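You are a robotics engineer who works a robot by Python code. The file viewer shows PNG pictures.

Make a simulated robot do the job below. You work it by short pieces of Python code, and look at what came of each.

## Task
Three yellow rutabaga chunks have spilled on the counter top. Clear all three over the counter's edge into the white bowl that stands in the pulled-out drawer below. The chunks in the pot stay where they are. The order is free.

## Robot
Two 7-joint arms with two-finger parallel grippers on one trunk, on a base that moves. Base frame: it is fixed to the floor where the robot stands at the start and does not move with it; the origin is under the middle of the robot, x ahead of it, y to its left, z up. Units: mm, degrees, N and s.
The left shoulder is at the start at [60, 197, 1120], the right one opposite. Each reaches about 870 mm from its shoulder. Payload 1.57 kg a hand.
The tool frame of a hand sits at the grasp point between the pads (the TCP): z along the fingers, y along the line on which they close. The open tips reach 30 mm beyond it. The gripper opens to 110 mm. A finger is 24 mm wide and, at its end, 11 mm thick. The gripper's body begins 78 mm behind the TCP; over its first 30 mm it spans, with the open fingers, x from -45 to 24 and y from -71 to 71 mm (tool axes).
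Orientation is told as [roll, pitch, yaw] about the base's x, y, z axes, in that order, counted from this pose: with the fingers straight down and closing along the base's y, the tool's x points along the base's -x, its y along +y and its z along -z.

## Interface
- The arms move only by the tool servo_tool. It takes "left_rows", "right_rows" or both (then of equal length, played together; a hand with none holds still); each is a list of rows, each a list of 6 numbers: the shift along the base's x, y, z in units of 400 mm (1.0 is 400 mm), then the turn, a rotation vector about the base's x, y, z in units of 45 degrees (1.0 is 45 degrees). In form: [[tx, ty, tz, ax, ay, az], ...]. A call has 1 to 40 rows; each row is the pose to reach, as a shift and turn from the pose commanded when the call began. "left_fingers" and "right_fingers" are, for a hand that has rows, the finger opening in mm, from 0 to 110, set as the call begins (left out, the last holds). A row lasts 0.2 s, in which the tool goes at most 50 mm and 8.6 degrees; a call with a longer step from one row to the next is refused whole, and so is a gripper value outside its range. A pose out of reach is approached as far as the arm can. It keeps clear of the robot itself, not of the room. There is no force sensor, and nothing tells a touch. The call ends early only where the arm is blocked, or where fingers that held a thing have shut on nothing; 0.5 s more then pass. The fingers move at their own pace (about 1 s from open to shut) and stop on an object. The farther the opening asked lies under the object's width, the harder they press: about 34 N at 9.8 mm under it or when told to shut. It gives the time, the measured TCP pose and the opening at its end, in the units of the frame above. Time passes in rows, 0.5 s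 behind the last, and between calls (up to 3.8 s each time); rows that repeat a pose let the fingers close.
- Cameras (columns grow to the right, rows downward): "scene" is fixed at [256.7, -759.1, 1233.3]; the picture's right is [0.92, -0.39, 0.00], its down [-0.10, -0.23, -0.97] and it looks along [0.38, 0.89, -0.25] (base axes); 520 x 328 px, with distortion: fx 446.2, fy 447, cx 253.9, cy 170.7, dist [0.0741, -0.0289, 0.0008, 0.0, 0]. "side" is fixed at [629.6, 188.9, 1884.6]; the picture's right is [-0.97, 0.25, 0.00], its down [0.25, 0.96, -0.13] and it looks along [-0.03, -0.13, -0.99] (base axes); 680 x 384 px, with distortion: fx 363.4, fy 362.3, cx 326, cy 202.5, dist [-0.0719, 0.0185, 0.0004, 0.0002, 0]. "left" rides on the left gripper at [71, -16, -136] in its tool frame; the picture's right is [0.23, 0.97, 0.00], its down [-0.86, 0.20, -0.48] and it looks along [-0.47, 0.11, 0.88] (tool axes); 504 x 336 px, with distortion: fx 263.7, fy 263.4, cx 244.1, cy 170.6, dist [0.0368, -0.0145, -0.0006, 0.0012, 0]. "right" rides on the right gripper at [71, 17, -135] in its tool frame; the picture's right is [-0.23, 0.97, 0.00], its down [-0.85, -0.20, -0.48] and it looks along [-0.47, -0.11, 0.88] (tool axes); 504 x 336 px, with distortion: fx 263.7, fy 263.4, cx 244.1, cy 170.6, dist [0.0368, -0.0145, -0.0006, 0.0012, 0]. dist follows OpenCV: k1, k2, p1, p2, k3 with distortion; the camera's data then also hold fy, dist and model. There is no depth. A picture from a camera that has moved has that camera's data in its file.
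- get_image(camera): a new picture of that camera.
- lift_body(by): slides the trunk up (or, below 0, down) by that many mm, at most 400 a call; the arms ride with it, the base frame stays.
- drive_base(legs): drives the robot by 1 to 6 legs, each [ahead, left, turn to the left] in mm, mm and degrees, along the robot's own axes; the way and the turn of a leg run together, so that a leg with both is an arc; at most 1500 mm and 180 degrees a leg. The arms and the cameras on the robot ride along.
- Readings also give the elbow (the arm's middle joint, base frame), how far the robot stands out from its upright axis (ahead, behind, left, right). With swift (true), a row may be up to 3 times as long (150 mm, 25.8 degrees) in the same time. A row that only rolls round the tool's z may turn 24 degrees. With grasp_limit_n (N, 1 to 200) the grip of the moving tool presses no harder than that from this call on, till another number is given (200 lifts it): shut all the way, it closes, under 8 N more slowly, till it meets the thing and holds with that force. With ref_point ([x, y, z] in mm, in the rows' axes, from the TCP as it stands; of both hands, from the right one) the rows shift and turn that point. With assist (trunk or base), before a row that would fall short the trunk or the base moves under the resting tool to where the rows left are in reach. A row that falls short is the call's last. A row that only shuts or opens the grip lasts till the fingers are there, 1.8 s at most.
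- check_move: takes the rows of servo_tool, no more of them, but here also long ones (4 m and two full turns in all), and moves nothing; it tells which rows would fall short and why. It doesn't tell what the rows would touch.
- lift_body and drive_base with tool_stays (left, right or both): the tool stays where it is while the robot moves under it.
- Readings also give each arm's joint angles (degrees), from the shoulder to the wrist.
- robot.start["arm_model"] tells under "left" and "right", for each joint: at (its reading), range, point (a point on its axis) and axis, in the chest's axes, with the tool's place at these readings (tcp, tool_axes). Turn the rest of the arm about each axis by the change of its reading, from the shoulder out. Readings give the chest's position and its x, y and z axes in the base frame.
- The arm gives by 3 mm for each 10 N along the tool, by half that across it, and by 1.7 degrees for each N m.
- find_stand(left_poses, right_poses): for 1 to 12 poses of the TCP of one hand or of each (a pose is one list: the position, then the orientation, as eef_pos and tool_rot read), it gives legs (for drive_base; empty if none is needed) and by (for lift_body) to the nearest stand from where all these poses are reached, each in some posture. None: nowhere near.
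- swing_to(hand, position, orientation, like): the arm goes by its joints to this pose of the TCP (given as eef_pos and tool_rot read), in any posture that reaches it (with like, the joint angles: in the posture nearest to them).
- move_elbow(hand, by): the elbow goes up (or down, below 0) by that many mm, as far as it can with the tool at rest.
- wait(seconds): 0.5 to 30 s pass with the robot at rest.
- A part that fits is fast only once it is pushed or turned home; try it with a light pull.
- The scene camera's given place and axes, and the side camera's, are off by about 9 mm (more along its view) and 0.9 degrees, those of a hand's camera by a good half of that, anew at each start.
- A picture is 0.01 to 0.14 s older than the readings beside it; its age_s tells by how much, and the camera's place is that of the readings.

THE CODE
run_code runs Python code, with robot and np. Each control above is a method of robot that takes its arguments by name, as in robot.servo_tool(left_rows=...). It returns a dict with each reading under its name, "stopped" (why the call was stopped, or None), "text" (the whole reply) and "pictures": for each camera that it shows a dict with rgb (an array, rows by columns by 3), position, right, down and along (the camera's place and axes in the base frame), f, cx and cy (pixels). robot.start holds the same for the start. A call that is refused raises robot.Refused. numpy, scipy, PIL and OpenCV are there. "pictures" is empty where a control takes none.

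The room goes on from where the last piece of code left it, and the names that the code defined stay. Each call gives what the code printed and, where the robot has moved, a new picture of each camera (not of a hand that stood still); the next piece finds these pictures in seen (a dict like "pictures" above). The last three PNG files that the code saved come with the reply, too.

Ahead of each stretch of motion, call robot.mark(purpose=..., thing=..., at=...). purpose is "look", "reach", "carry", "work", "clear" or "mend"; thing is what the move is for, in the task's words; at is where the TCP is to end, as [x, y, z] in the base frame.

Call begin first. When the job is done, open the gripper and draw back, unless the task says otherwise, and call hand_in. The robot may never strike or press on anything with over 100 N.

Request:
begin()

```text
The code runs in /workdir/runs/start0.
t: 0.0
left_eef_pos: [554.4, 334.1, 1150.7]
left_tool_rot: [0.1, -0.1, 0.0]
left_gripper_width: 110.2
left_joint angles: [15.8, 33.6, 0.6, 56.2, -0.3, 90.1, -15.3]
left_elbow: [254.8, 253.8, 1358.8]
right_eef_pos: [362.2, -120.2, 1178.5]
right_tool_rot: [-0.1, 0.2, 0.0]
right_gripper_width: 110.0
right_joint angles: [-1.6, -7.1, 11.6, 105.1, 1.4, 81.8, 12.9]
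right_elbow: [57.4, -189.5, 1433.5]
trunk travel left (down, up): [-615.0, 375.0]
robot x, y, heading: [-4.2, -0.1, -0.0]
stands out: [600.0, 322.0, 405.0, 302.0]
chest position: [2.1, 0.6, 1117.5]
chest axes: [[1.0, 0.0, -0.0019], [0.0, 1.0, -0.0007], [0.0019, 0.0007, 1.0]]
at 0 s; pictures: scene, right, left, side
```

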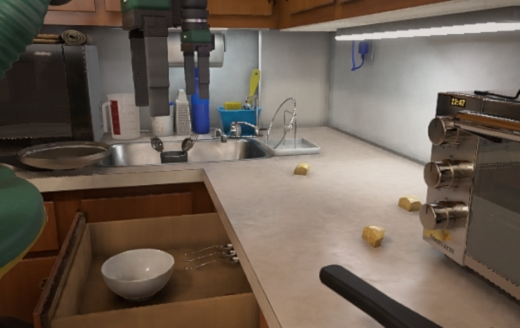

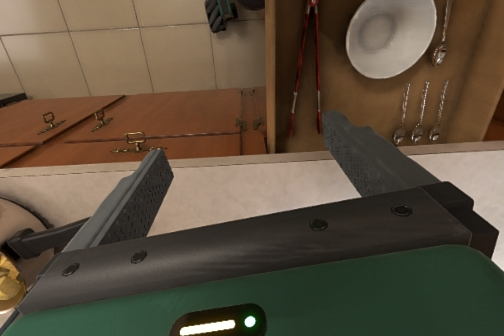

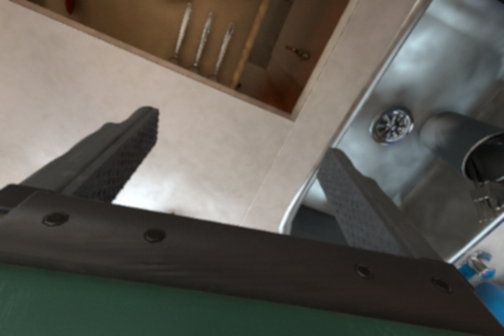

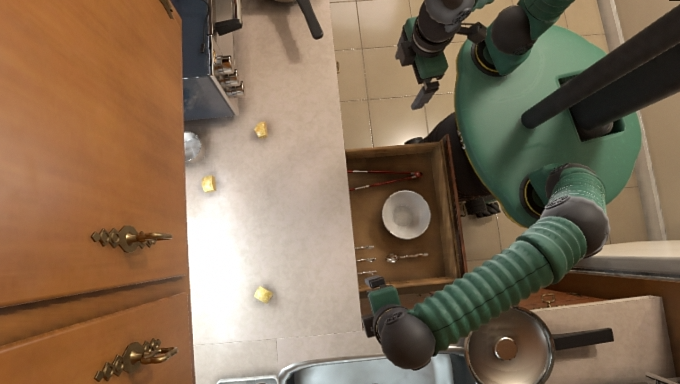

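```python
import cv2
from PIL import Image
print(robot.start.keys())
P=robot.start['pictures']
for k,v in P.items():
    print(k,{a:b for a,b in v.items() if a!='rgb'})
print(robot.start['arm_model'])
def save(p,name,box=None,s=3):
    im=Image.fromarray(p['rgb'])
    if box: im=im.crop(box)
    im=im.resize((im.width*s,im.height*s),Image.BICUBIC); im.save(name)
save(P['scene'],'scene.png');save(P['side'],'side.png',s=2);save(P['right'],'right.png')
```

```text
dict_keys(['stopped', 'text', 't', 'left_eef_pos', 'left_tool_rot', 'left_gripper_width', 'left_joint angles', 'left_elbow', 'right_eef_pos', 'right_tool_rot', 'right_gripper_width', 'right_joint angles', 'right_elbow', 'trunk travel left (down, up)', 'robot x, y, heading', 'stands out', 'chest position', 'chest axes', 'pictures', 'arm_model'])
scene {'position': array([ 256.7, -759.1, 1233.3]), 'right': array([ 0.9205, -0.3907,  0.    ]), 'down': array([-0.0987, -0.2326, -0.9676]), 'along': array([ 0.378 ,  0.8907, -0.2526]), 'f': 446.2, 'cx': 253.9, 'cy': 170.7, 'fy': 447.0, 'dist': array([ 0.0741, -0.0289,  0.0008,  0.    ,  0.    ]), 'model': 'radial', 'age_s': 0.039}
right {'position': array([ 290.9, -102.5, 1315.4]), 'right': array([ 0.2278,  0.9737, -0.002 ]), 'down': array([ 0.8557, -0.1992,  0.4777]), 'along': array([ 0.4647, -0.1106, -0.8786]), 'f': 263.7, 'cx': 244.1, 'cy': 170.6, 'fy': 263.4, 'dist': array([ 0.0368, -0.0145, -0.0006,  0.0012,  0.    ]), 'model': 'radial', 'age_s': 0.028}
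left {'position': array([ 483.2,  315.9, 1285.6]), 'right': array([-0.2277,  0.9737, -0.0011]), 'down': array([0.8556, 0.2006, 0.4773]), 'along': array([ 0.4649,  0.1077, -0.8788]), 'f': 263.7, 'cx': 244.1, 'cy': 170.6, 'fy': 263.4, 'dist': array([ 0.0368, -0.0145, -0.0006,  0.0012,  0.    ]), 'model': 'radial', 'age_s': 0.018}
side {'position': array([ 629.6,  188.9, 1884.6]), 'right': array([-0.967 ,  0.2549,  0.    ]), 'down': array([ 0.2526,  0.9583, -0.1339]), 'along': array([-0.0341, -0.1295, -0.991 ]), 'f': 363.4, 'cx': 326.0, 'cy': 202.5, 'fy': 362.3, 'dist': array([-0.0719,  0.0185,  0.0004,  0.0002,  0.    ]), 'model': 'radial', 'age_s': 0.025}
{'left': {'at': [15.77, 33.59, 0.63, 56.23, -0.33, 90.11, -15.25], 'range': [[-129.0, 129.0], [-18.0, 155.0], [-147.0, 147.0], [2.0, 147.0], [-164.0, 164.0], [-115.0, 115.0], [-172.0, 172.0]], 'point': [[58.0, 196.5, -98.8], [57.8, 196.4, 1.2], [107.3, 210.4, 78.9], [251.3, 250.6, 240.7], [346.6, 276.8, 276.7], [549.6, 332.2, 277.8], [549.8, 332.2, 207.8]], 'axis': [[-0.0019, -0.0007, 1.0], [-0.2718, 0.9623, 0.0001], [-0.5309, -0.1498, -0.8341], [-0.263, 0.9648, -0.0059], [-0.9648, -0.2631, -0.0051], [-0.2631, 0.9648, -0.0001], [-0.0031, -0.0008, 1.0]], 'slides': [False, False, False, False, False, False, False], 'tcp': [550.3, 332.4, 34.8], 'tool_axes': [[-1.0, 0.0, -0.0031], [0.0, 1.0, 0.0008], [0.0031, 0.0008, -1.0]]}, 'right': {'at': [-1.59, -7.11, 11.55, 105.15, 1.38, 81.78, 12.89], 'range': [[-129.0, 129.0], [-18.0, 155.0], [-147.0, 147.0], [2.0, 147.0], [-164.0, 164.0], [-115.0, 115.0], [-172.0, 172.0]], 'point': [[58.0, -197.9, -99.1], [57.8, -198.0, 0.9], [46.1, -198.3, 93.4], [53.1, -191.2, 313.5], [153.3, -167.4, 334.7], [356.4, -121.0, 305.2], [356.6, -121.0, 235.2]], 'axis': [[0.0019, 0.0007, -1.0], [-0.0278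, 0.9996, 0.0006], [-0.1256, -0.0041, 0.9921], [-0.2259, 0.9738, -0.0246], [0.9653, 0.2204, -0.1402], [-0.2227, 0.9749, -0.0007], [0.0029, -0.0001, -1.0]], 'slides': [False, False, False, False, False, False, False], 'tcp': [357.1, -121.0, 62.2], 'tool_axes': [[-1.0, 0.0004, -0.0029], [0.0004, 1.0, -0.0001], [0.0029, -0.0001, -1.0]]}}
at 0 s; pictures: scene.png, side.png, right.png
```

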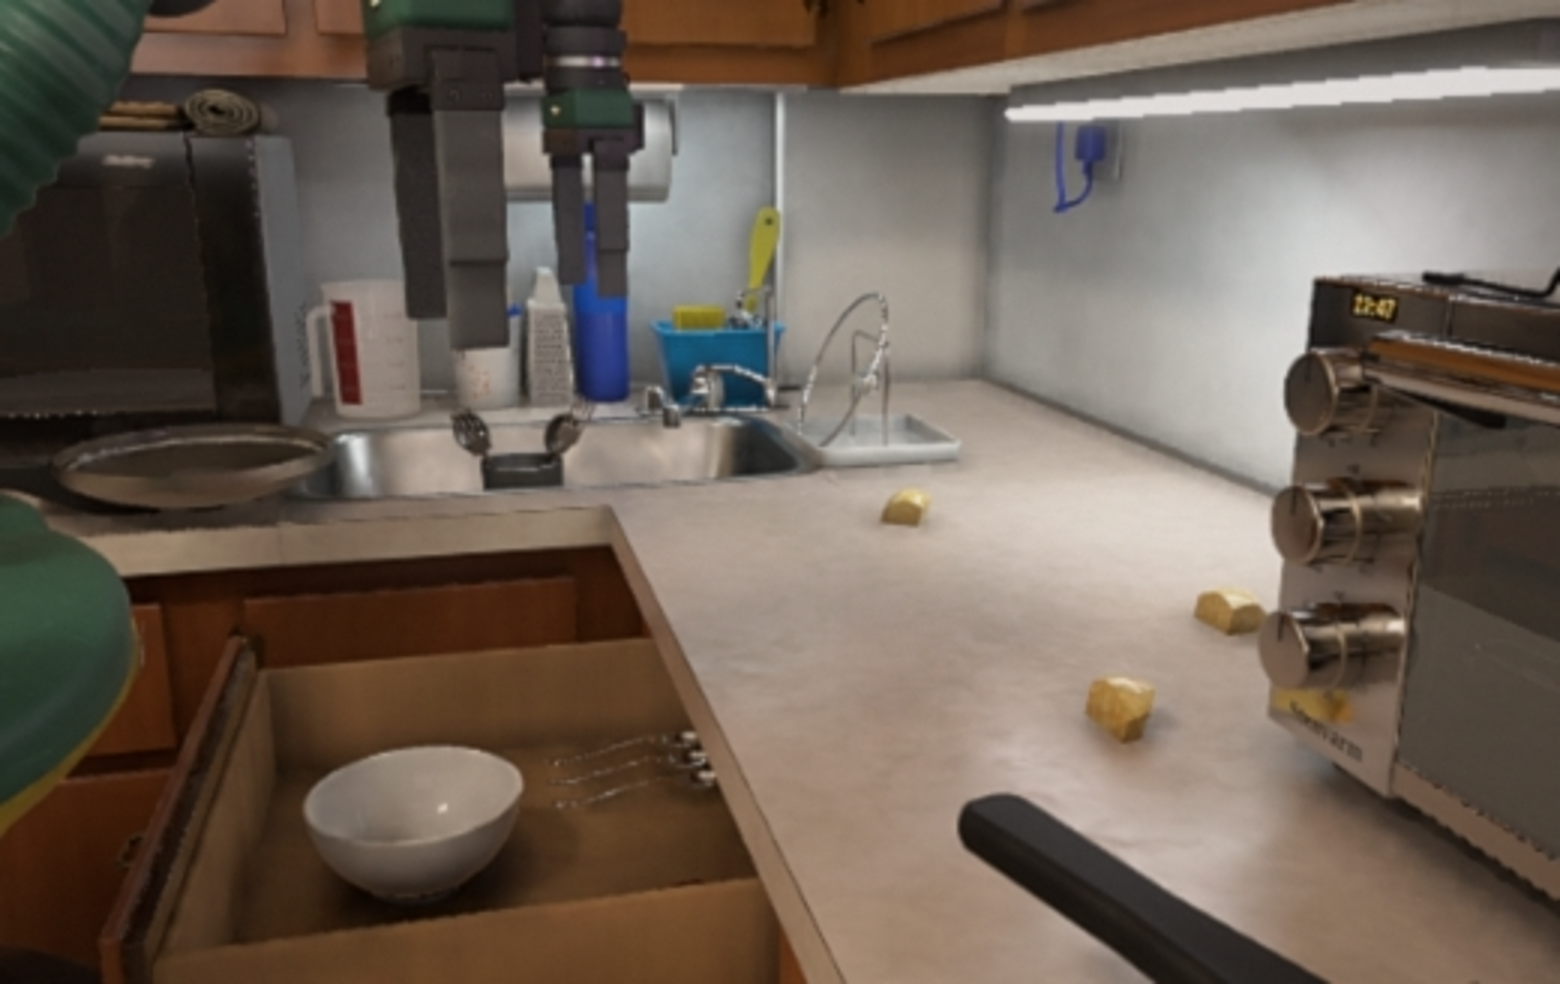

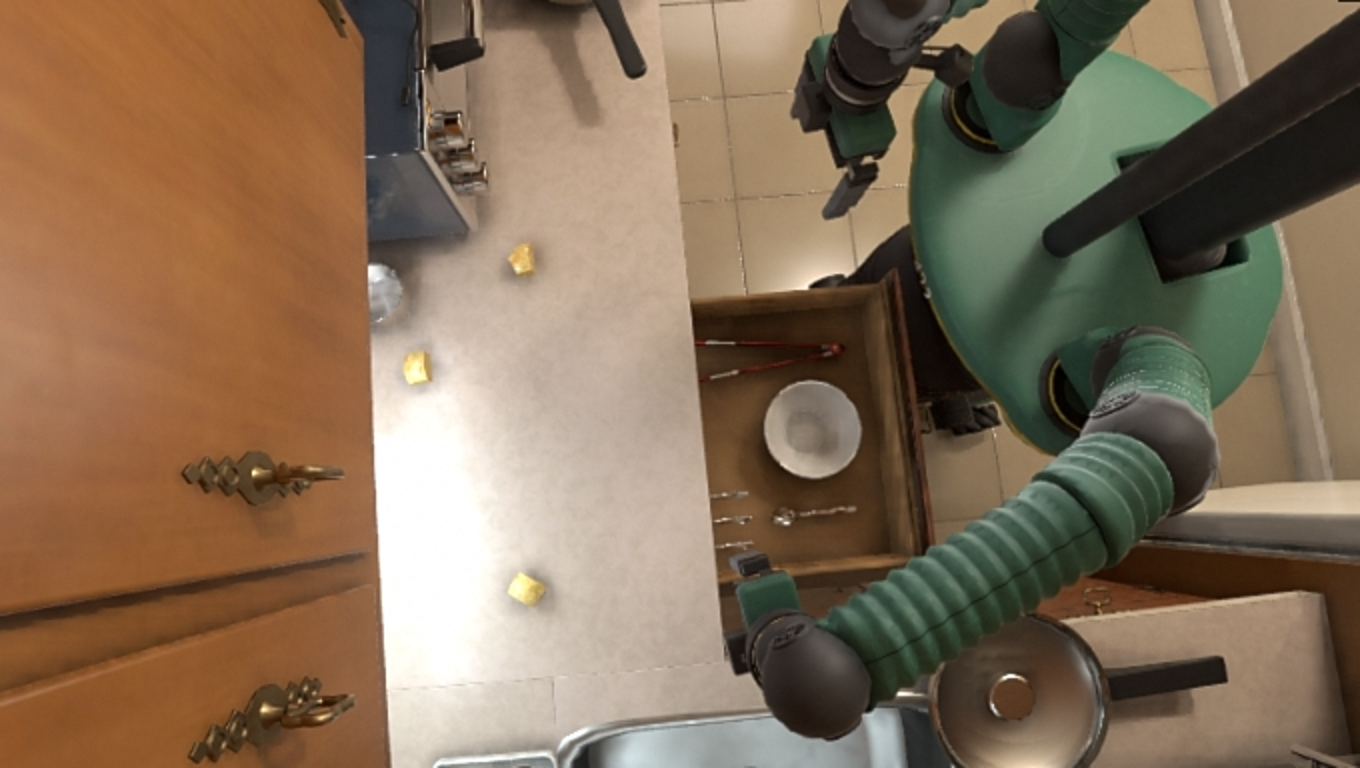

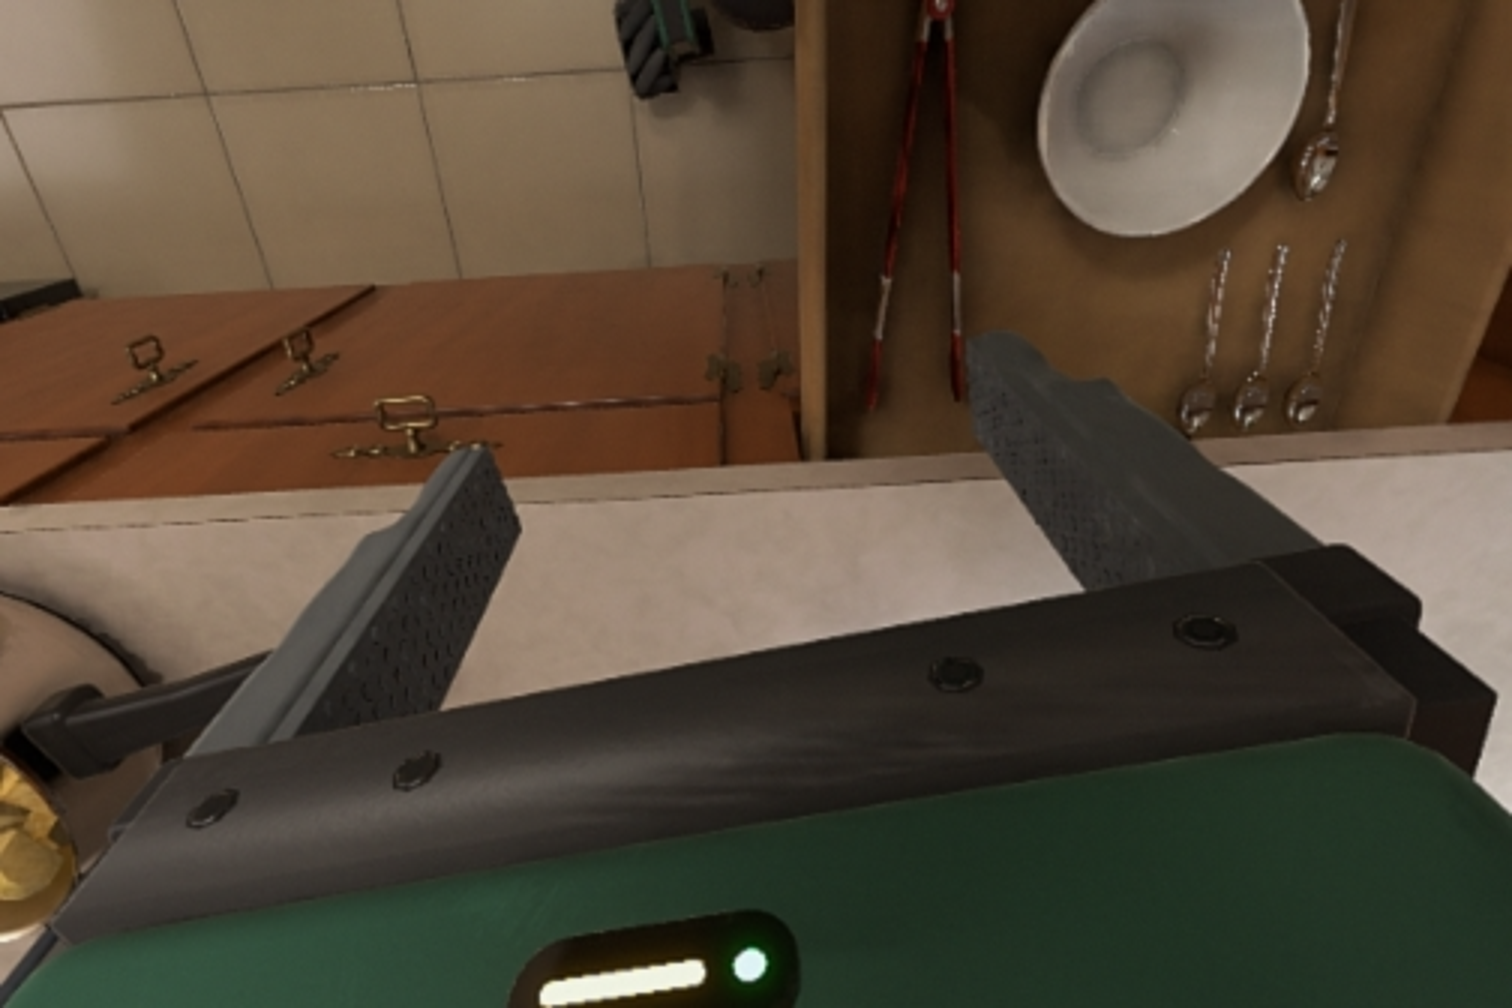

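```python
def ray(p,u,v):
    K=np.array([[p['f'],0,p['cx']],[0,p.get('fy',p['f']),p['cy']],[0,0,1]])
    x,y=cv2.undistortPoints(np.array([[[u,v]]],float),K,np.array(p['dist']))[0,0]
    d=x*np.array(p['right'])+y*np.array(p['down'])+np.array(p['along'])
    return np.array(p['position']),d/np.linalg.norm(d)
def tri(*rs):
    A=np.zeros((3,3));b=np.zeros(3)
    for o,d in rs:
        M=np.eye(3)-np.outer(d,d);A+=M;b+=M@o
    X=np.linalg.solve(A,b)
    return X.round(1),[round(float(np.linalg.norm(np.cross(X-o,d))),1) for o,d in rs]
def onz(p,u,v,z):
    o,d=ray(p,u,v);return (o+d*(z-o[2])/d[2]).round(1)
def proj(p,X):
    K=np.array([[p['f'],0,p['cx']],[0,p.get('fy',p['f']),p['cy']],[0,0,1]])
    R=np.array([p['right'],p['down'],p['along']]);Xc=(np.atleast_2d(X)-p['position'])@R.T
    return cv2.projectPoints(Xc.astype(float),np.zeros(3),np.zeros(3),K,np.array(p['dist']))[0][:,0]
S=P['scene'];D=P['side'];Rr=P['right'];L=P['left']
def s3(u,v): return ray(S,(u+.5)/3-.5,(v+.5)/3-.5)
def d2(u,v): return ray(D,(u+.5)/2-.5,(v+.5)/2-.5)
def r3(u,v): return ray(Rr,(u+.5)/3-.5,(v+.5)/3-.5)
print('A',tri(s3(1121,706),d2(522,260)))
print('B',tri(s3(1230,611),d2(417,367)))
print('C',tri(s3(906,507),d2(526,589)))
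print('bowl rim',tri(s3(414,795),d2(812,429)))
print('corner',tri(s3(610,506),d2(727,660),ray(L,294,121)))
print('toaster corner bottom',tri(s3(1272,712),d2(475,230)))
print('toaster corner top',tri(s3(1313,278),d2(421,151)))
print('handle end',tri(s3(985,810),d2(636,70)))
print('drawer corner',tri(s3(243,632),d2(931,552)))
print('r tip',proj(S,[[362.2,-120.2+60,1148.5],[362.2,-120.2-60,1148.5]])*3,proj(D,[[362.2,-120.2+60,1148.5]])*2)
print('l tip',proj(S,[[554.4,334.1+60,1120.7],[554.4,334.1-60,1120.7]])*3,proj(D,[[554.4,334.1-60,1120.7]])*2)
save(D,'a.png',(170,90,330,320),5)
save(S,'b.png',(270,140,450,270),7)
save(L,'c.png')
```

```text
A (array([ 721.2, -178.1,  932. ]), [3.8, 3.8])
B (array([893.5, -70. , 931.9]), [4.9, 4.9])
C (array([818.3, 251.5, 938.2]), [4.8, 4.8])
bowl rim (array([370.1, 142.7, 799.3]), [0.9, 0.9])
corner (array([588.9, 408.4, 923.8]), [8.7, 0.9, 8.3])
toaster corner bottom (array([ 774.1, -234.7,  941.6]), [5.4, 5.4])
toaster corner top (array([ 775.2, -232.7, 1173.6]), [4.3, 4.3])
handle end (array([ 507.7, -371.1, 1000.6]), [2.9, 2.9])
drawer corner (array([272.9, 354.4, 865.6]), [1.2, 1.2])
r tip [[415.27424415 332.84632469]
 [460.95347963 365.07010955]] [[834.18730156 211.68039518]]
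l tip [[558.74969986 294.85211499]
 [597.76829987 308.49839437]] [[743.30343294 563.98651272]]
at 0 s; pictures: a.png, b.png, c.png
```

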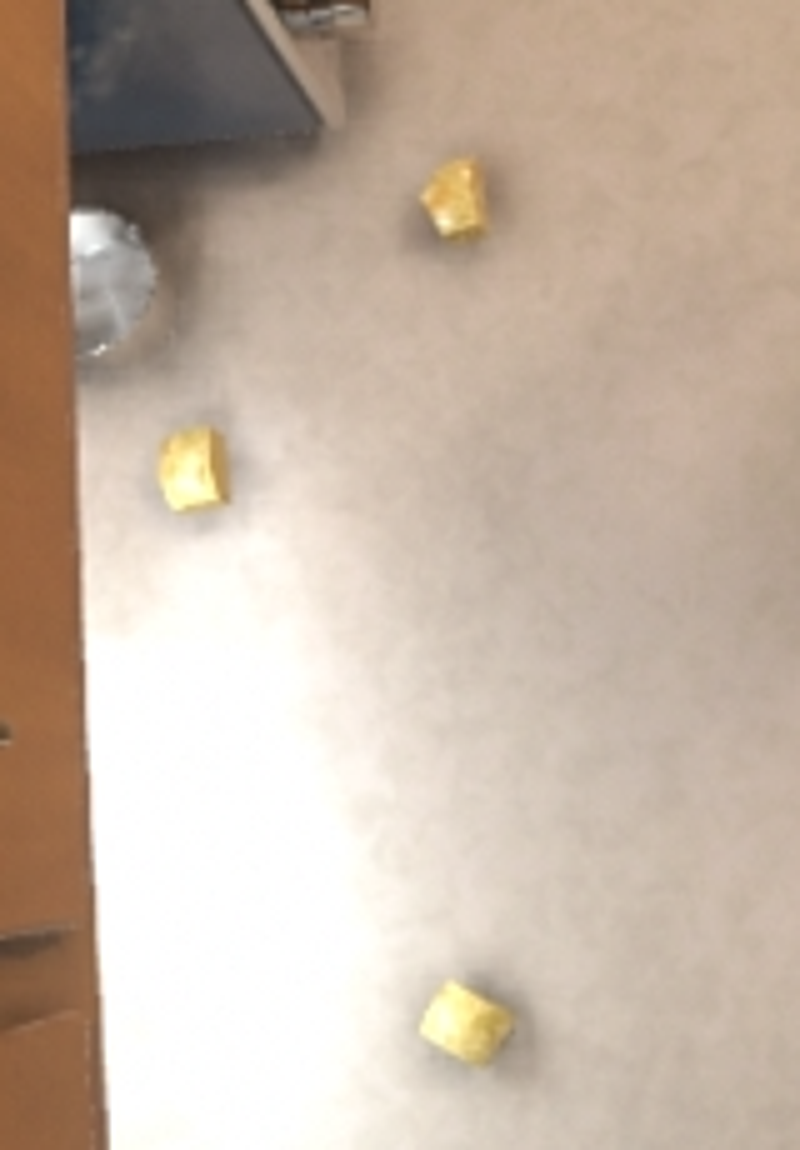

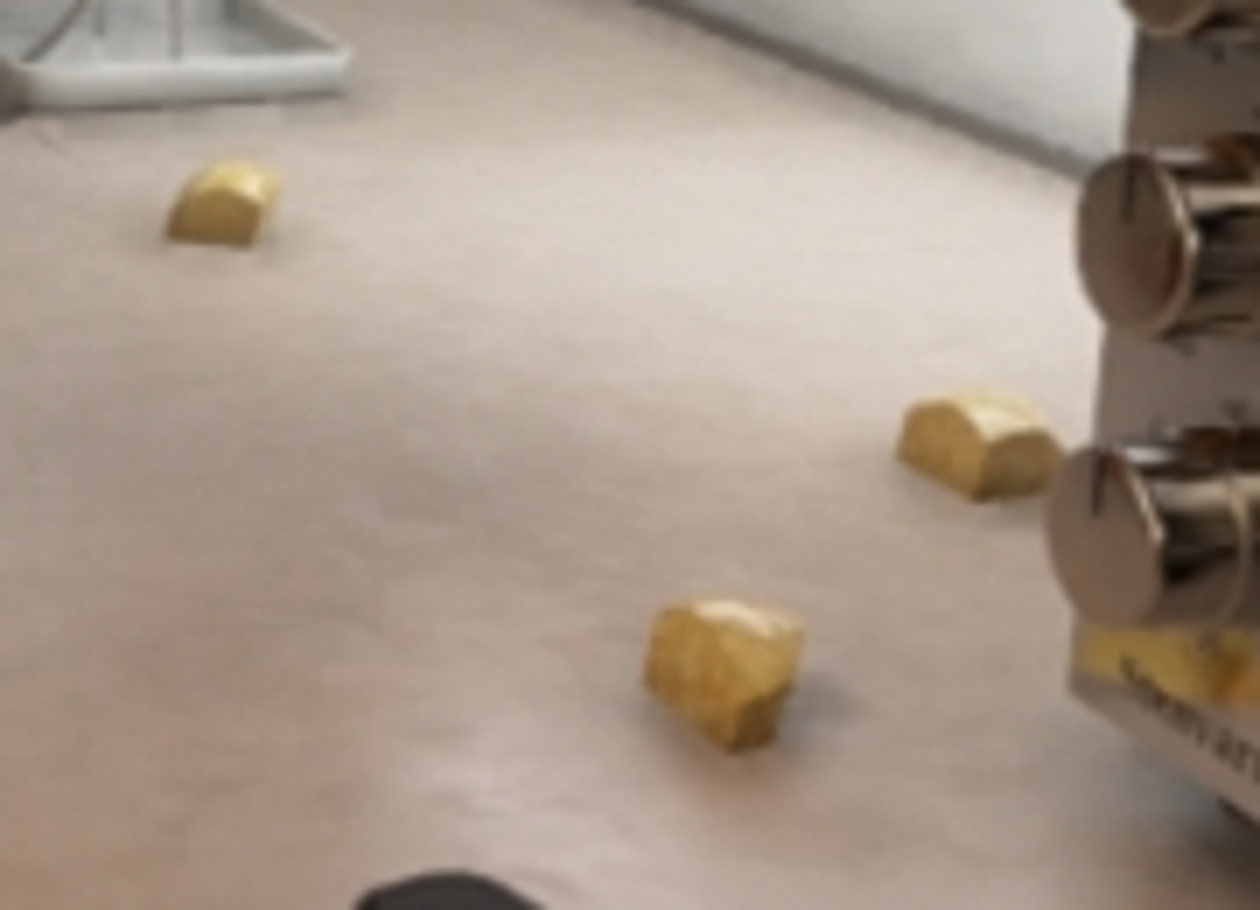

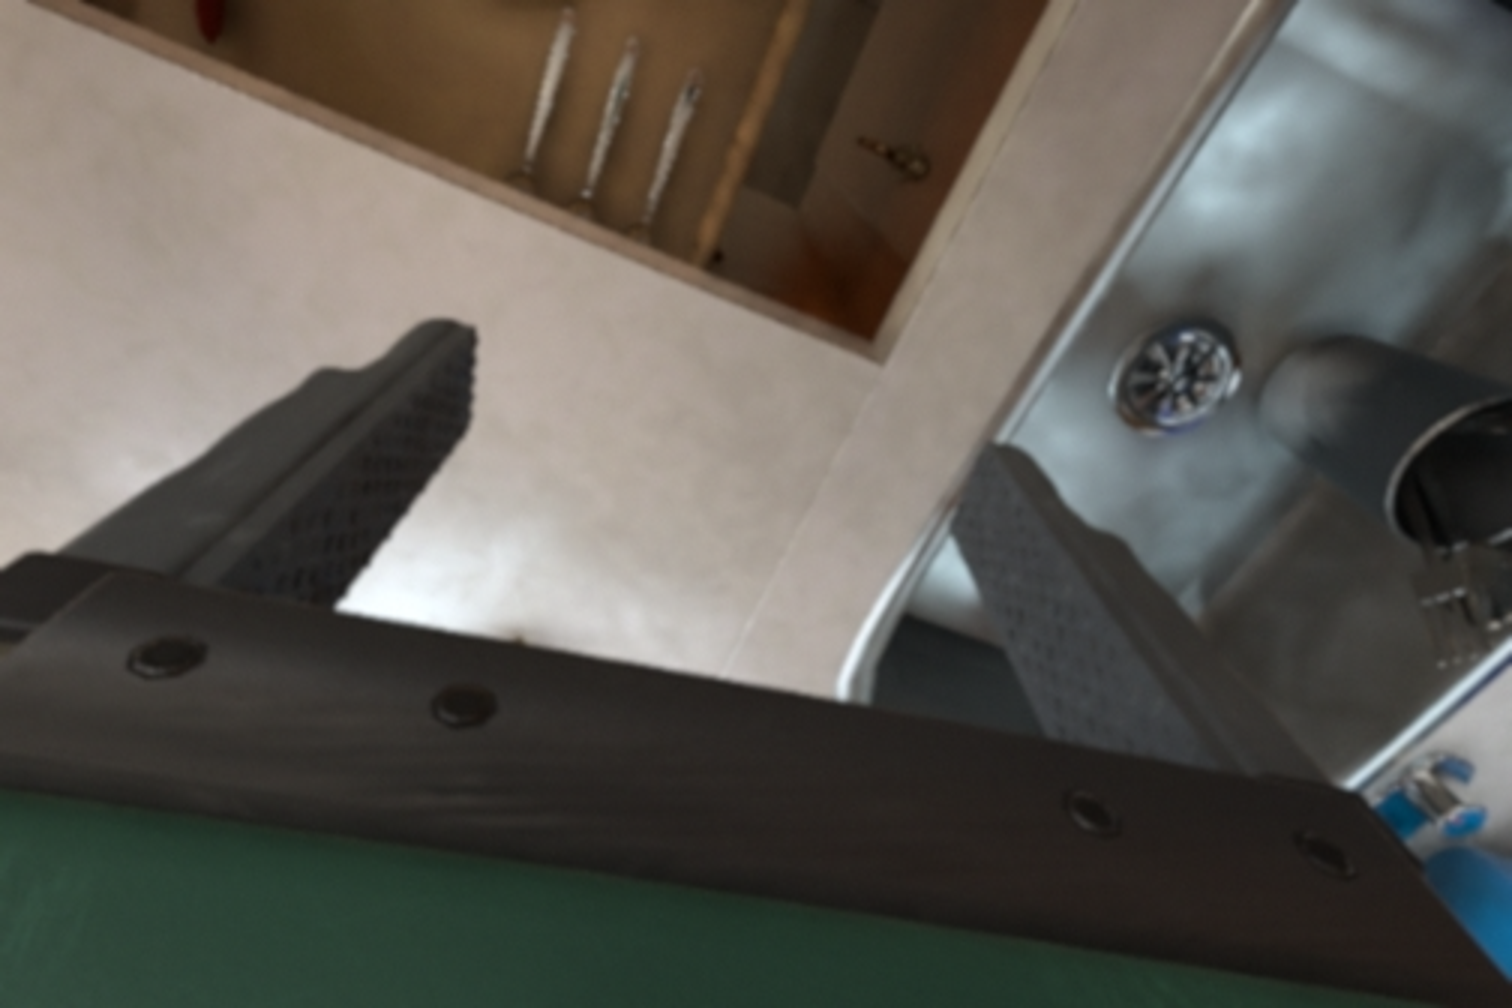

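```python
from PIL import ImageDraw
def grid(p,name,box,s,step=10,pts=None):
    im=Image.fromarray(p['rgb']).crop(box);im=im.resize((im.width*s,im.height*s),Image.BICUBIC)
    d=ImageDraw.Draw(im)
    for x in range((box[0]//step+1)*step,box[2],step):
        X=(x-box[0]+.5)*s;d.line([(X,0),(X,8)],fill=(0,255,255));d.text((X+2,8),str(x),fill=(0,255,255))
    for y in range((box[1]//step+1)*step,box[3],step):
        Y=(y-box[1]+.5)*s;d.line([(0,Y),(8,Y)],fill=(0,255,255));d.text((10,Y-4),str(y),fill=(0,255,255))
    if pts is not None:
        for u,v in proj(p,np.array(pts,float)):
            X=(u-box[0]+.5)*s;Y=(v-box[1]+.5)*s
            d.ellipse([X-2,Y-2,X+2,Y+2],fill=(255,0,255))
    im.save(name)
def avg(cam,n=6):
    ps=[robot.get_image(camera=cam)['pictures'][cam] for _ in range(n)]
    p=dict(ps[0]);p['rgb']=np.mean([q['rgb'] for q in ps],0).astype(np.uint8);return p
tips=[]
for c in ([362.2,-120.2,1178.5],[554.4,334.1,1150.7]):
    for sx in(-12,12):
        for sy in(-66,-55,55,66): tips.append(np.array(c)+[sx,sy,-30])
grid(D,'a.png',(330,60,520,330),5,pts=tips)
grid(S,'b.png',(110,40,240,140),10,pts=tips)
grid(S,'c.png',(0,140,290,328),5)
```

```text
at 0 s; pictures: a.png, b.png, c.png
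```

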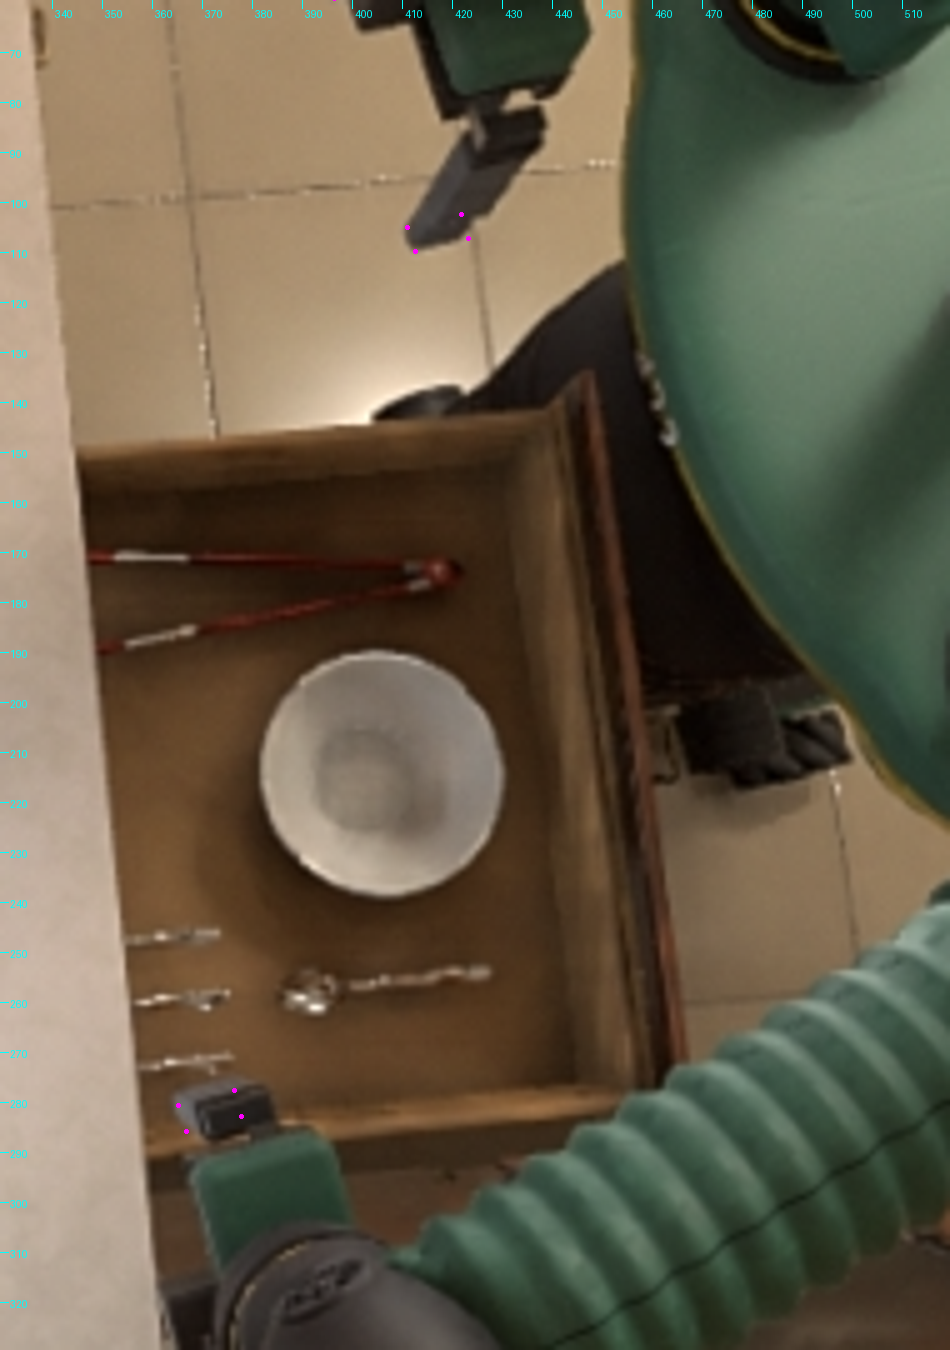

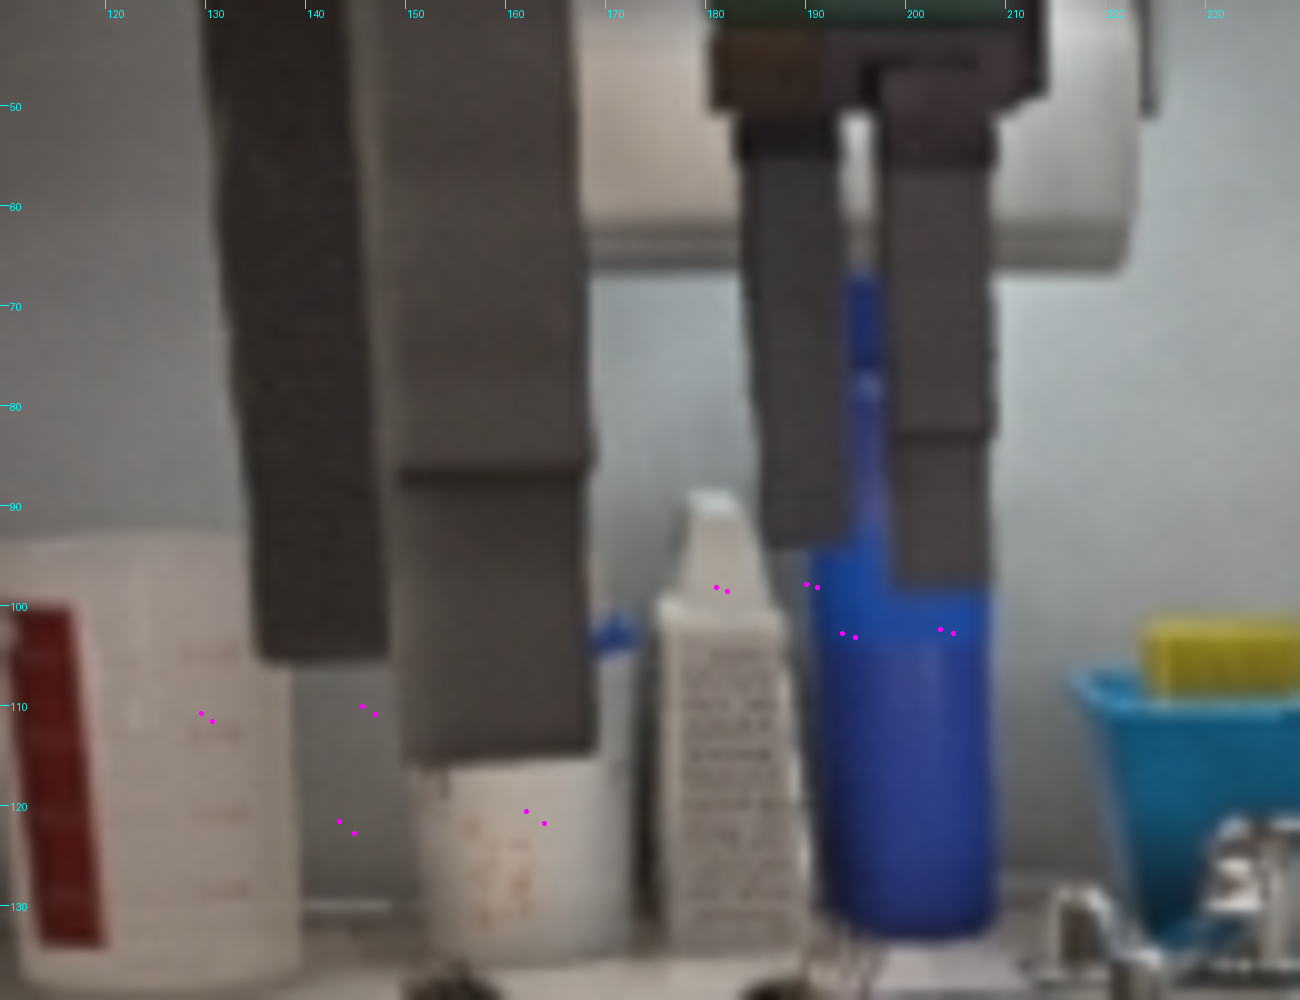

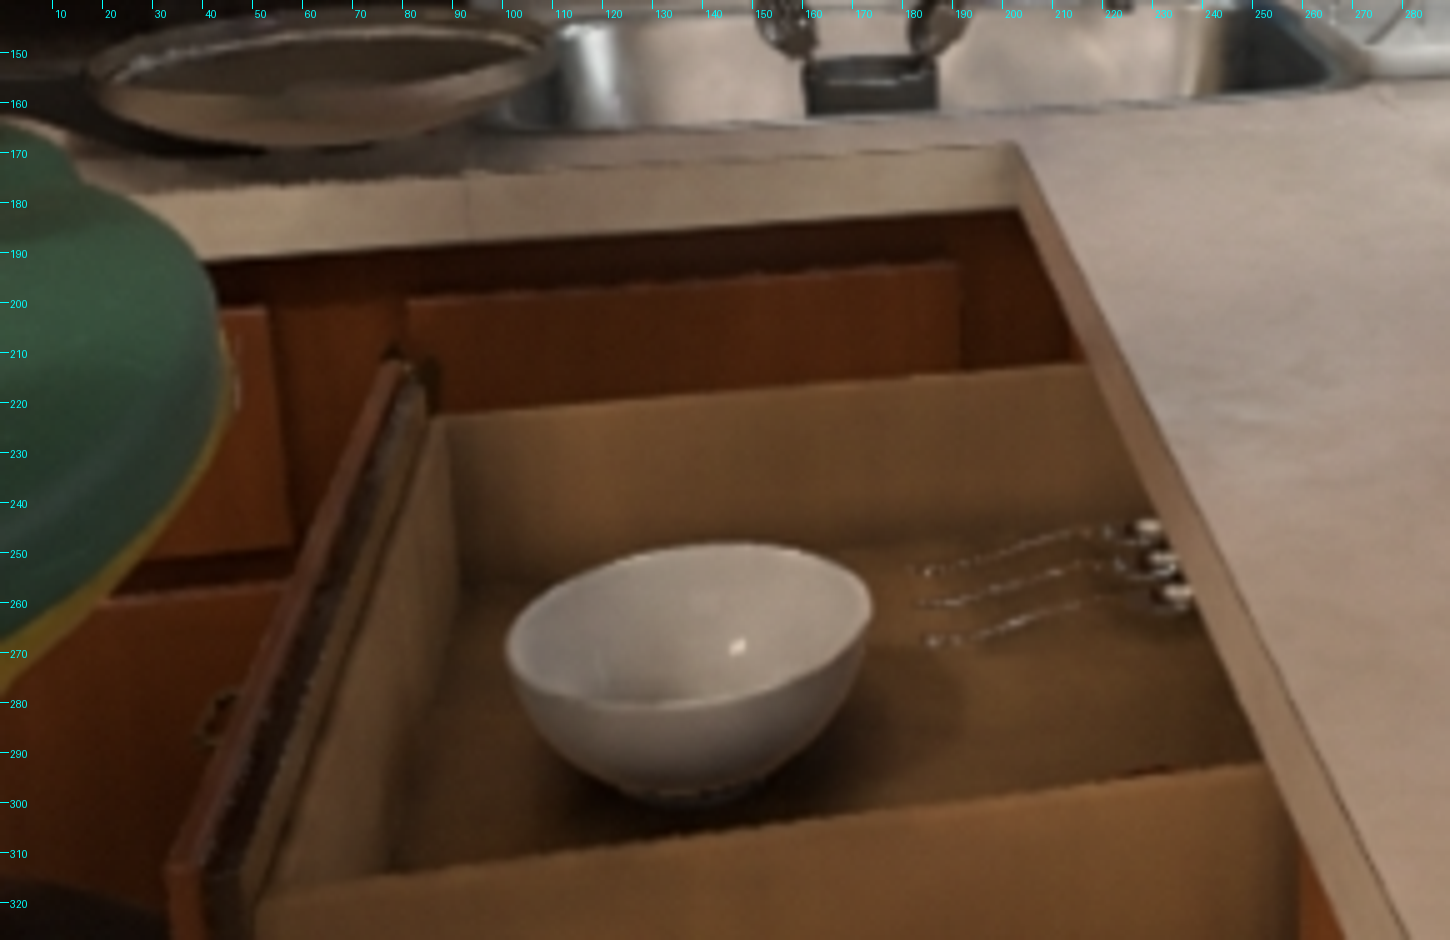

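```python
from scipy.spatial.transform import Rotation as Rot
from scipy.optimize import least_squares
R0=np.diag([-1.,1,-1])
def toolR(rpy): return Rot.from_euler('xyz',rpy,degrees=True).as_matrix()@R0
def corr(p,c):
    R=np.array([p['right'],p['down'],p['along']]).T
    q=dict(p);q['position']=np.array(p['position'])+R@c[:3]
    R2=R@Rot.from_rotvec(np.radians(c[3:])).as_matrix()
    q['right'],q['down'],q['along']=R2.T
    return q
st=robot.start
def tp(h,loc,r=st): return np.array(r[h+'_eef_pos'])+toolR(r[h+'_tool_rot'])@np.array(loc,float)
def z(u,v,s,o=(0,0)): return ((u+.5)/s-.5+o[0],(v+.5)/s-.5+o[1])
known=[('scene',S,tp('right',[12,-66,30]),(150.3,116.2),1),('scene',S,tp('right',[-12,-66,30]),(169.3,115.0),1),('scene',S,tp('right',[12,55,30]),(135.3,105.6),1),
('scene',S,tp('left',[12,-66,30]),(198.8,98.5),.7),('scene',S,tp('left',[-12,-66,30]),(208.8,98),.7),('scene',S,tp('left',[12,55,30]),(185.7,94.3),.7),('scene',S,tp('left',[-12,55,30]),(194.5,93.8),.7),
('side',D,tp('right',[-12,66,30]),(412,109.2),1),('side',D,tp('right',[12,66,30]),(422.3,106.3),1),('side',D,tp('left',[-12,-66,30]),(364.3,278.3),1.2),
('right',Rr,tp('right',[12,-55,30]),z(487,447,3),3),('right',Rr,tp('right',[-12,-55,30]),z(521,528,3),3),('right',Rr,tp('right',[12,55,30]),z(968,340,3),3),('right',Rr,tp('right',[-12,55,30]),z(971,428,3),3),
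('left',L,tp('left',[12,-55,30]),z(475,328,3),3),('left',L,tp('left',[-12,-55,30]),z(470,428,3),3),('left',L,tp('left',[12,55,30]),z(992,445,3),3),('left',L,tp('left',[-12,55,30]),z(950,530,3),3)]
for n,p,X,uv,s in known: print(n,(proj(p,X)[0]-uv).round(1))
free={'A':[('scene',S,z(725,668,7,(270,140)),1.5),('side',D,z(458,200,5,(170,90)),1)],
'B':[('scene',S,z(980,445,7,(270,140)),1.5),('side',D,z(195,469,5,(170,90)),1)],
'C':[('scene',S,z(225,205,7,(270,140)),1.5),('side',D,z(466,1024,5,(170,90)),1)],
'corner':[('scene',S,(202.5,168),1),('left',L,z(884,364,3),1)],
'cornerlow':[('scene',S,(203.3,181),1),('left',L,z(873,341,3),1)],
'tongs':[('side',D,(417.5,173.8),1),('right',Rr,z(938,6,3),1.5)],
'sp1':[('side',D,(373.5,246.2),1),('right',Rr,z(1225,249,3),1),('left',L,z(569,8,3),1.5),('scene',S,(183,268),2)],
'sp2':[('side',D,(375.5,258.6),1),('right',Rr,z(1283,244,3),1),('left',L,z(634,38,3),1.5),('scene',S,(182,260.6),2)],
'sp3':[('side',D,(376.3,271),1),('right',Rr,z(1342,239,3),1),('left',L,z(697,70,3),1.5),('scene',S,(181,253.8),2)],
'toastb':[('scene',S,z(1270,712,3),1.5),('side',D,z(476,230,2),1.5)],
'toastt':[('scene',S,z(1313,278,3),1.5),('side',D,z(423,151,2),1.5)],
'drawerR':[('scene',S,(33.5,311.5),1.5),('side',D,(448,133.5),1.5)]}
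# counter top edge 1 (front of chunk counter), edge 2 (sink counter)
edge1=[('scene',S,(202.5,168)),('scene',S,(281.5,327)),('scene',S,(241.5,246.5)),('side',D,z(659,0,2)),('side',D,(345,151)),('side',D,(359.5,300)),('right',Rr,z(0,533,3)),('right',Rr,z(760,490,3)),('right',Rr,z(1500,450,3)),('left',L,z(884,364,3)),('left',L,z(25,0,3))]
edge2=[('scene',S,(202.5,168)),('scene',S,(40,177.5)),('left',L,z(884,364,3)),('left',L,z(1080,0,3)),('side',D,z(1320,593,2)),('side',D,z(1080,619,2))]
rim=[('side',D,z(u,v,5,(330,60))) for u,v in[(260,772),(504,772),(378,650),(386,897)]]+[('scene',S,z(u,v,5,(0,140))) for u,v in[(506,650),(872,605),(725,542),(650,709)]]+[('right',Rr,z(u,v,3)) for u,v in[(1038,128),(1140,236),(1309,55)]]
cams=['scene','side','left','right']
def solve():
    names=list(free)
    x0=np.r_[np.zeros(24),915,589,408,-11,370,143,800,75,np.concatenate([tri(*[ray(p,*uv) for n,p,uv,s in free[k]])[0] for k in names])]
    def f(x):
        C={n:x[6*i:6*i+6] for i,n in enumerate(cams)};r=[]
        for n in cams:
            k=1 if n in('scene','side') else .55
            r+=list(C[n]/(k*np.array([5,5,8,.55,.55,.55])))
        for n,p,X,uv,s in known: r+=list((proj(corr(p,C[n]),X)[0]-uv)/s)
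        zc,cx,cy,a,bx,by,bz,br=x[24:32];a=np.radians(a)
        for es,nn in((edge1,np.array([np.cos(a),np.sin(a),0])),(edge2,np.array([-np.sin(a),np.cos(a),0]))):
            t=np.cross([0,0,1],nn)
            for n,p,uv in es:
                o,d=ray(corr(p,C[n]),*uv);N=np.cross(t,np.array([cx,cy,zc])-o);N/=np.linalg.norm(N);r.append(N@d*p['f']/1.0)
        for n,p,uv in rim:
            th=np.linspace(0,2*np.pi,721);q=proj(corr(p,C[n]),np.c_[bx+br*np.cos(th),by+br*np.sin(th),bz+0*th])
            i=min(np.argmin(np.linalg.norm(q-uv,axis=1)),719);t=q[i+1]-q[i];t/=np.linalg.norm(t);e=np.array(uv)-q[i];r.append((t[0]*e[1]-t[1]*e[0])/.8)
        for i,k in enumerate(names):
            for n,p,uv,s in free[k]: r+=list((proj(corr(p,C[n]),x[32+3*i:35+3*i])[0]-uv)/s)
        return np.array(r)
    s=least_squares(f,x0,loss='soft_l1',diff_step=None,x_scale='jac')
    x=s.x;sd=np.sqrt(np.diag(np.linalg.inv(s.jac.T@s.jac)))
    C={n:x[6*i:6*i+6] for i,n in enumerate(cams)}
    for n in cams: print(n,C[n].round(2))
    print('counter',x[24:28].round(1),sd[24:28].round(1),'bowl',x[28:32].round(1),sd[28:32].round(1))
    X={k:x[32+3*i:35+3*i] for i,k in enumerate(names)}
    for i,k in enumerate(names): print(k,X[k].round(1),sd[32+3*i:35+3*i].round(1))
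    print('rms',np.sqrt(np.mean(s.fun**2)),np.abs(s.fun).max())
    return C,X,x
C,X,xx=solve()
```

```text
scene [-5.4  6.5]
scene [-5.4  6.8]
scene [-4.6  6.1]
scene [-3.8  4.8]
scene [-3.9  4.9]
scene [-3.5  4.3]
scene [-3.2  4.4]
side [0.6 0.5]
side [1.  0.8]
side [1.  2.4]
right [-0.7  0.9]
right [0.3 3.1]
right [-0.1  0.7]
right [2.  4.9]
left [9.1 6. ]
left [7.5 6.4]
left [-0.9  3.1]
left [0.4 4.3]
scene [-4.09  5.45 -0.63 -0.32 -0.25  0.01]
side [-0.59  2.21 -6.68 -0.07  0.1  -0.14]
left [ 2.06  1.83  7.6  -0.17 -0.   -0.05]
right [-0.16  1.69 -2.77 -0.04  0.26  0.01]
counter [912.2 588.3 416.2  -9.5] [2.5 1.8 2.1 0.2] bowl [363.  145.  789.2  75.2] [1.6 2.1 2.7 0.8]
A [ 718.5 -176.9  922.1] [3.1 3.1 3.3]
B [893.5 -65.7 920.8] [3.7 3.1 4. ]
C [817.8 260.3 923.4] [3.3 3.4 4.7]
corner [588.2 416.2 911.9] [2.  2.5 3.5]
cornerlow [588.4 416.7 873.6] [2.1 2.6 3.7]
tongs [282.6  27.1 748.3] [ 2.9  2.7 10.5]
sp1 [477.  216.3 723.3] [2.1 2.4 4.4]
sp2 [482.9 255.7 723.5] [2.1 2.5 4.4]
sp3 [489.9 295.6 722.9] [2.1 2.7 4.6]
toastb [ 772.5 -233.1  932.1] [4.1 3.9 3.5]
toastt [ 773.4 -231.3 1166. ] [3.4 3.6 2.8]
drawerR [180.  -55.3 839.1] [2.6 4.6 3.9]
rms 0.3629216261972376 1.7272870784616203
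at 0 s; pictures: none, as the robot has not moved
```

```python
Sc=corr(S,C['scene']);Dc=corr(D,C['side'])
a=np.radians(xx[27]);nn=np.array([np.cos(a),np.sin(a),0]);tt=np.array([-np.sin(a),np.cos(a),0]);c0=np.array([xx[25],xx[26],0])
def line2(r1,r2):
    # intersect in (depth,z) plane
    (o1,d1),(o2,d2_)=r1,r2
    A=np.array([[d1@nn,-d2_@nn],[d1[2],-d2_[2]]]);b=np.array([(o2-o1)@nn,(o2-o1)[2]]);s=np.linalg.solve(A,b)
    X1=o1+s[0]*d1;X2=o2+s[1]*d2_
    return X1.round(),X2.round(),'depth',round((X1-c0)@nn)
for uv in[(836,88),(1150,47),(1470,0)]:
  for w in [(364,100),(385,650)]:
    print(line2(ray(Sc,*z(*uv,3)),ray(Dc,*z(*w,2))))
print('wall',onz(Sc,*z(985,380,3),912),onz(Sc,*z(1270,497,3),912),(onz(Sc,*z(1270,497,3),912)-c0)@nn)
for uv,w in[((1305,392),(432,128)),((1292,524),(470,160)),((1280,648),(486,176))]:
    print('knob',tri(ray(Sc,*z(*uv,3)),ray(Dc,*z(*w,2))))
print('jar', [onz(Dc,*z(378,293,2),h) for h in (920,960,1000,1050)],[onz(Dc,*z(402,293,2),h) for h in (920,960,1000,1050)])
print('trunk front',tri(ray(Sc,46,215),ray(Dc,460,138)))
print('column',[onz(Dc,*z(1140,220,2),h) for h in (1000,1050,1100)])
for k,pts in {'A':[(473,158),(487,200),(488,235),(440,238),(421,197),(445,165)],'B':[(213,427),(228,465),(230,503),(174,513),(158,470),(170,433)],'C':[(452,980),(514,1018),(485,1066),(419,1030)]}.items():
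    print(k,[onz(Dc,*z(u,v,5,(170,90)),920)[:2].tolist() for u,v in pts])
D6=avg('side',8);S6=avg('scene',8)
ims=[Image.fromarray(D6['rgb']).crop((u-16,v-16,u+16,v+16)).resize((480,480),Image.BICUBIC) for u,v in[(261,130),(208,184),(263,295)]]
ims+=[Image.fromarray(S6['rgb']).crop((u-16,v-16,u+16,v+16)).resize((480,480),Image.BICUBIC) for u,v in[(373,236),(410,204),(302,169)]]
W=Image.new('RGB',(1440,960))
for i,m in enumerate(ims): W.paste(m,(480*(i%3),480*(i//3)))
W.save('a.png')
grid(D6,'b.png',(160,0,340,200),6)
```

```text
(array([ 936.,  659., 1298.]), array([ 790., -218., 1298.]), 'depth', 303)
(array([ 934.,  656., 1297.]), array([ 867.,  253., 1297.]), 'depth', 302)
(array([ 824.,  -25., 1291.]), array([ 791., -222., 1291.]), 'depth', 305)
(array([ 823.,  -26., 1290.]), array([ 870.,  253., 1290.]), 'depth', 304)
(array([ 780., -295., 1289.]), array([ 792., -223., 1289.]), 'depth', 306)
(array([ 779., -296., 1289.]), array([ 870.,  254., 1289.]), 'depth', 305)
wall [1294.8  894.8  912. ] [1174.8  199.4  912. ] 614.1200593255865
knob (array([ 755.6, -270.1, 1121.9]), [14.4, 14.4])
knob (array([ 740.6, -269.6, 1051.8]), [1.4, 1.4])
knob (array([ 733.5, -276.2,  990.2]), [0.6, 0.6])
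jar [array([ 926. , -183.5,  920. ]), array([ 913.9, -168. ,  960. ]), array([ 901.7, -152.5, 1000. ]), array([ 886.5, -133.2, 1050. ])] [array([ 893.2, -174.6,  920. ]), array([ 882.4, -159.5,  960. ]), array([ 871.6, -144.4, 1000. ]), array([ 858.1, -125.6, 1050. ])]
trunk front (array([210.3,  -4.2, 973.6]), [1.4, 1.4])
column [array([ -91. ,   -1.3, 1000. ]), array([ -50.5,    9.6, 1050. ]), array([ -10. ,   20.4, 1100. ])]
A [[705.3, -199.6], [703.3, -173.7], [707.4, -153.7], [733.6, -158.9], [738.6, -184.9], [721.4, -199.7]]
B [[879.0, -86.2], [875.4, -63.2], [878.8, -42.3], [909.9, -44.7], [913.5, -70.4], [902.8, -89.0]]
C [[820.1, 236.6], [793.1, 263.9], [813.8, 284.2], [843.0, 257.5]]
at 0 s; pictures: a.png, b.png
```

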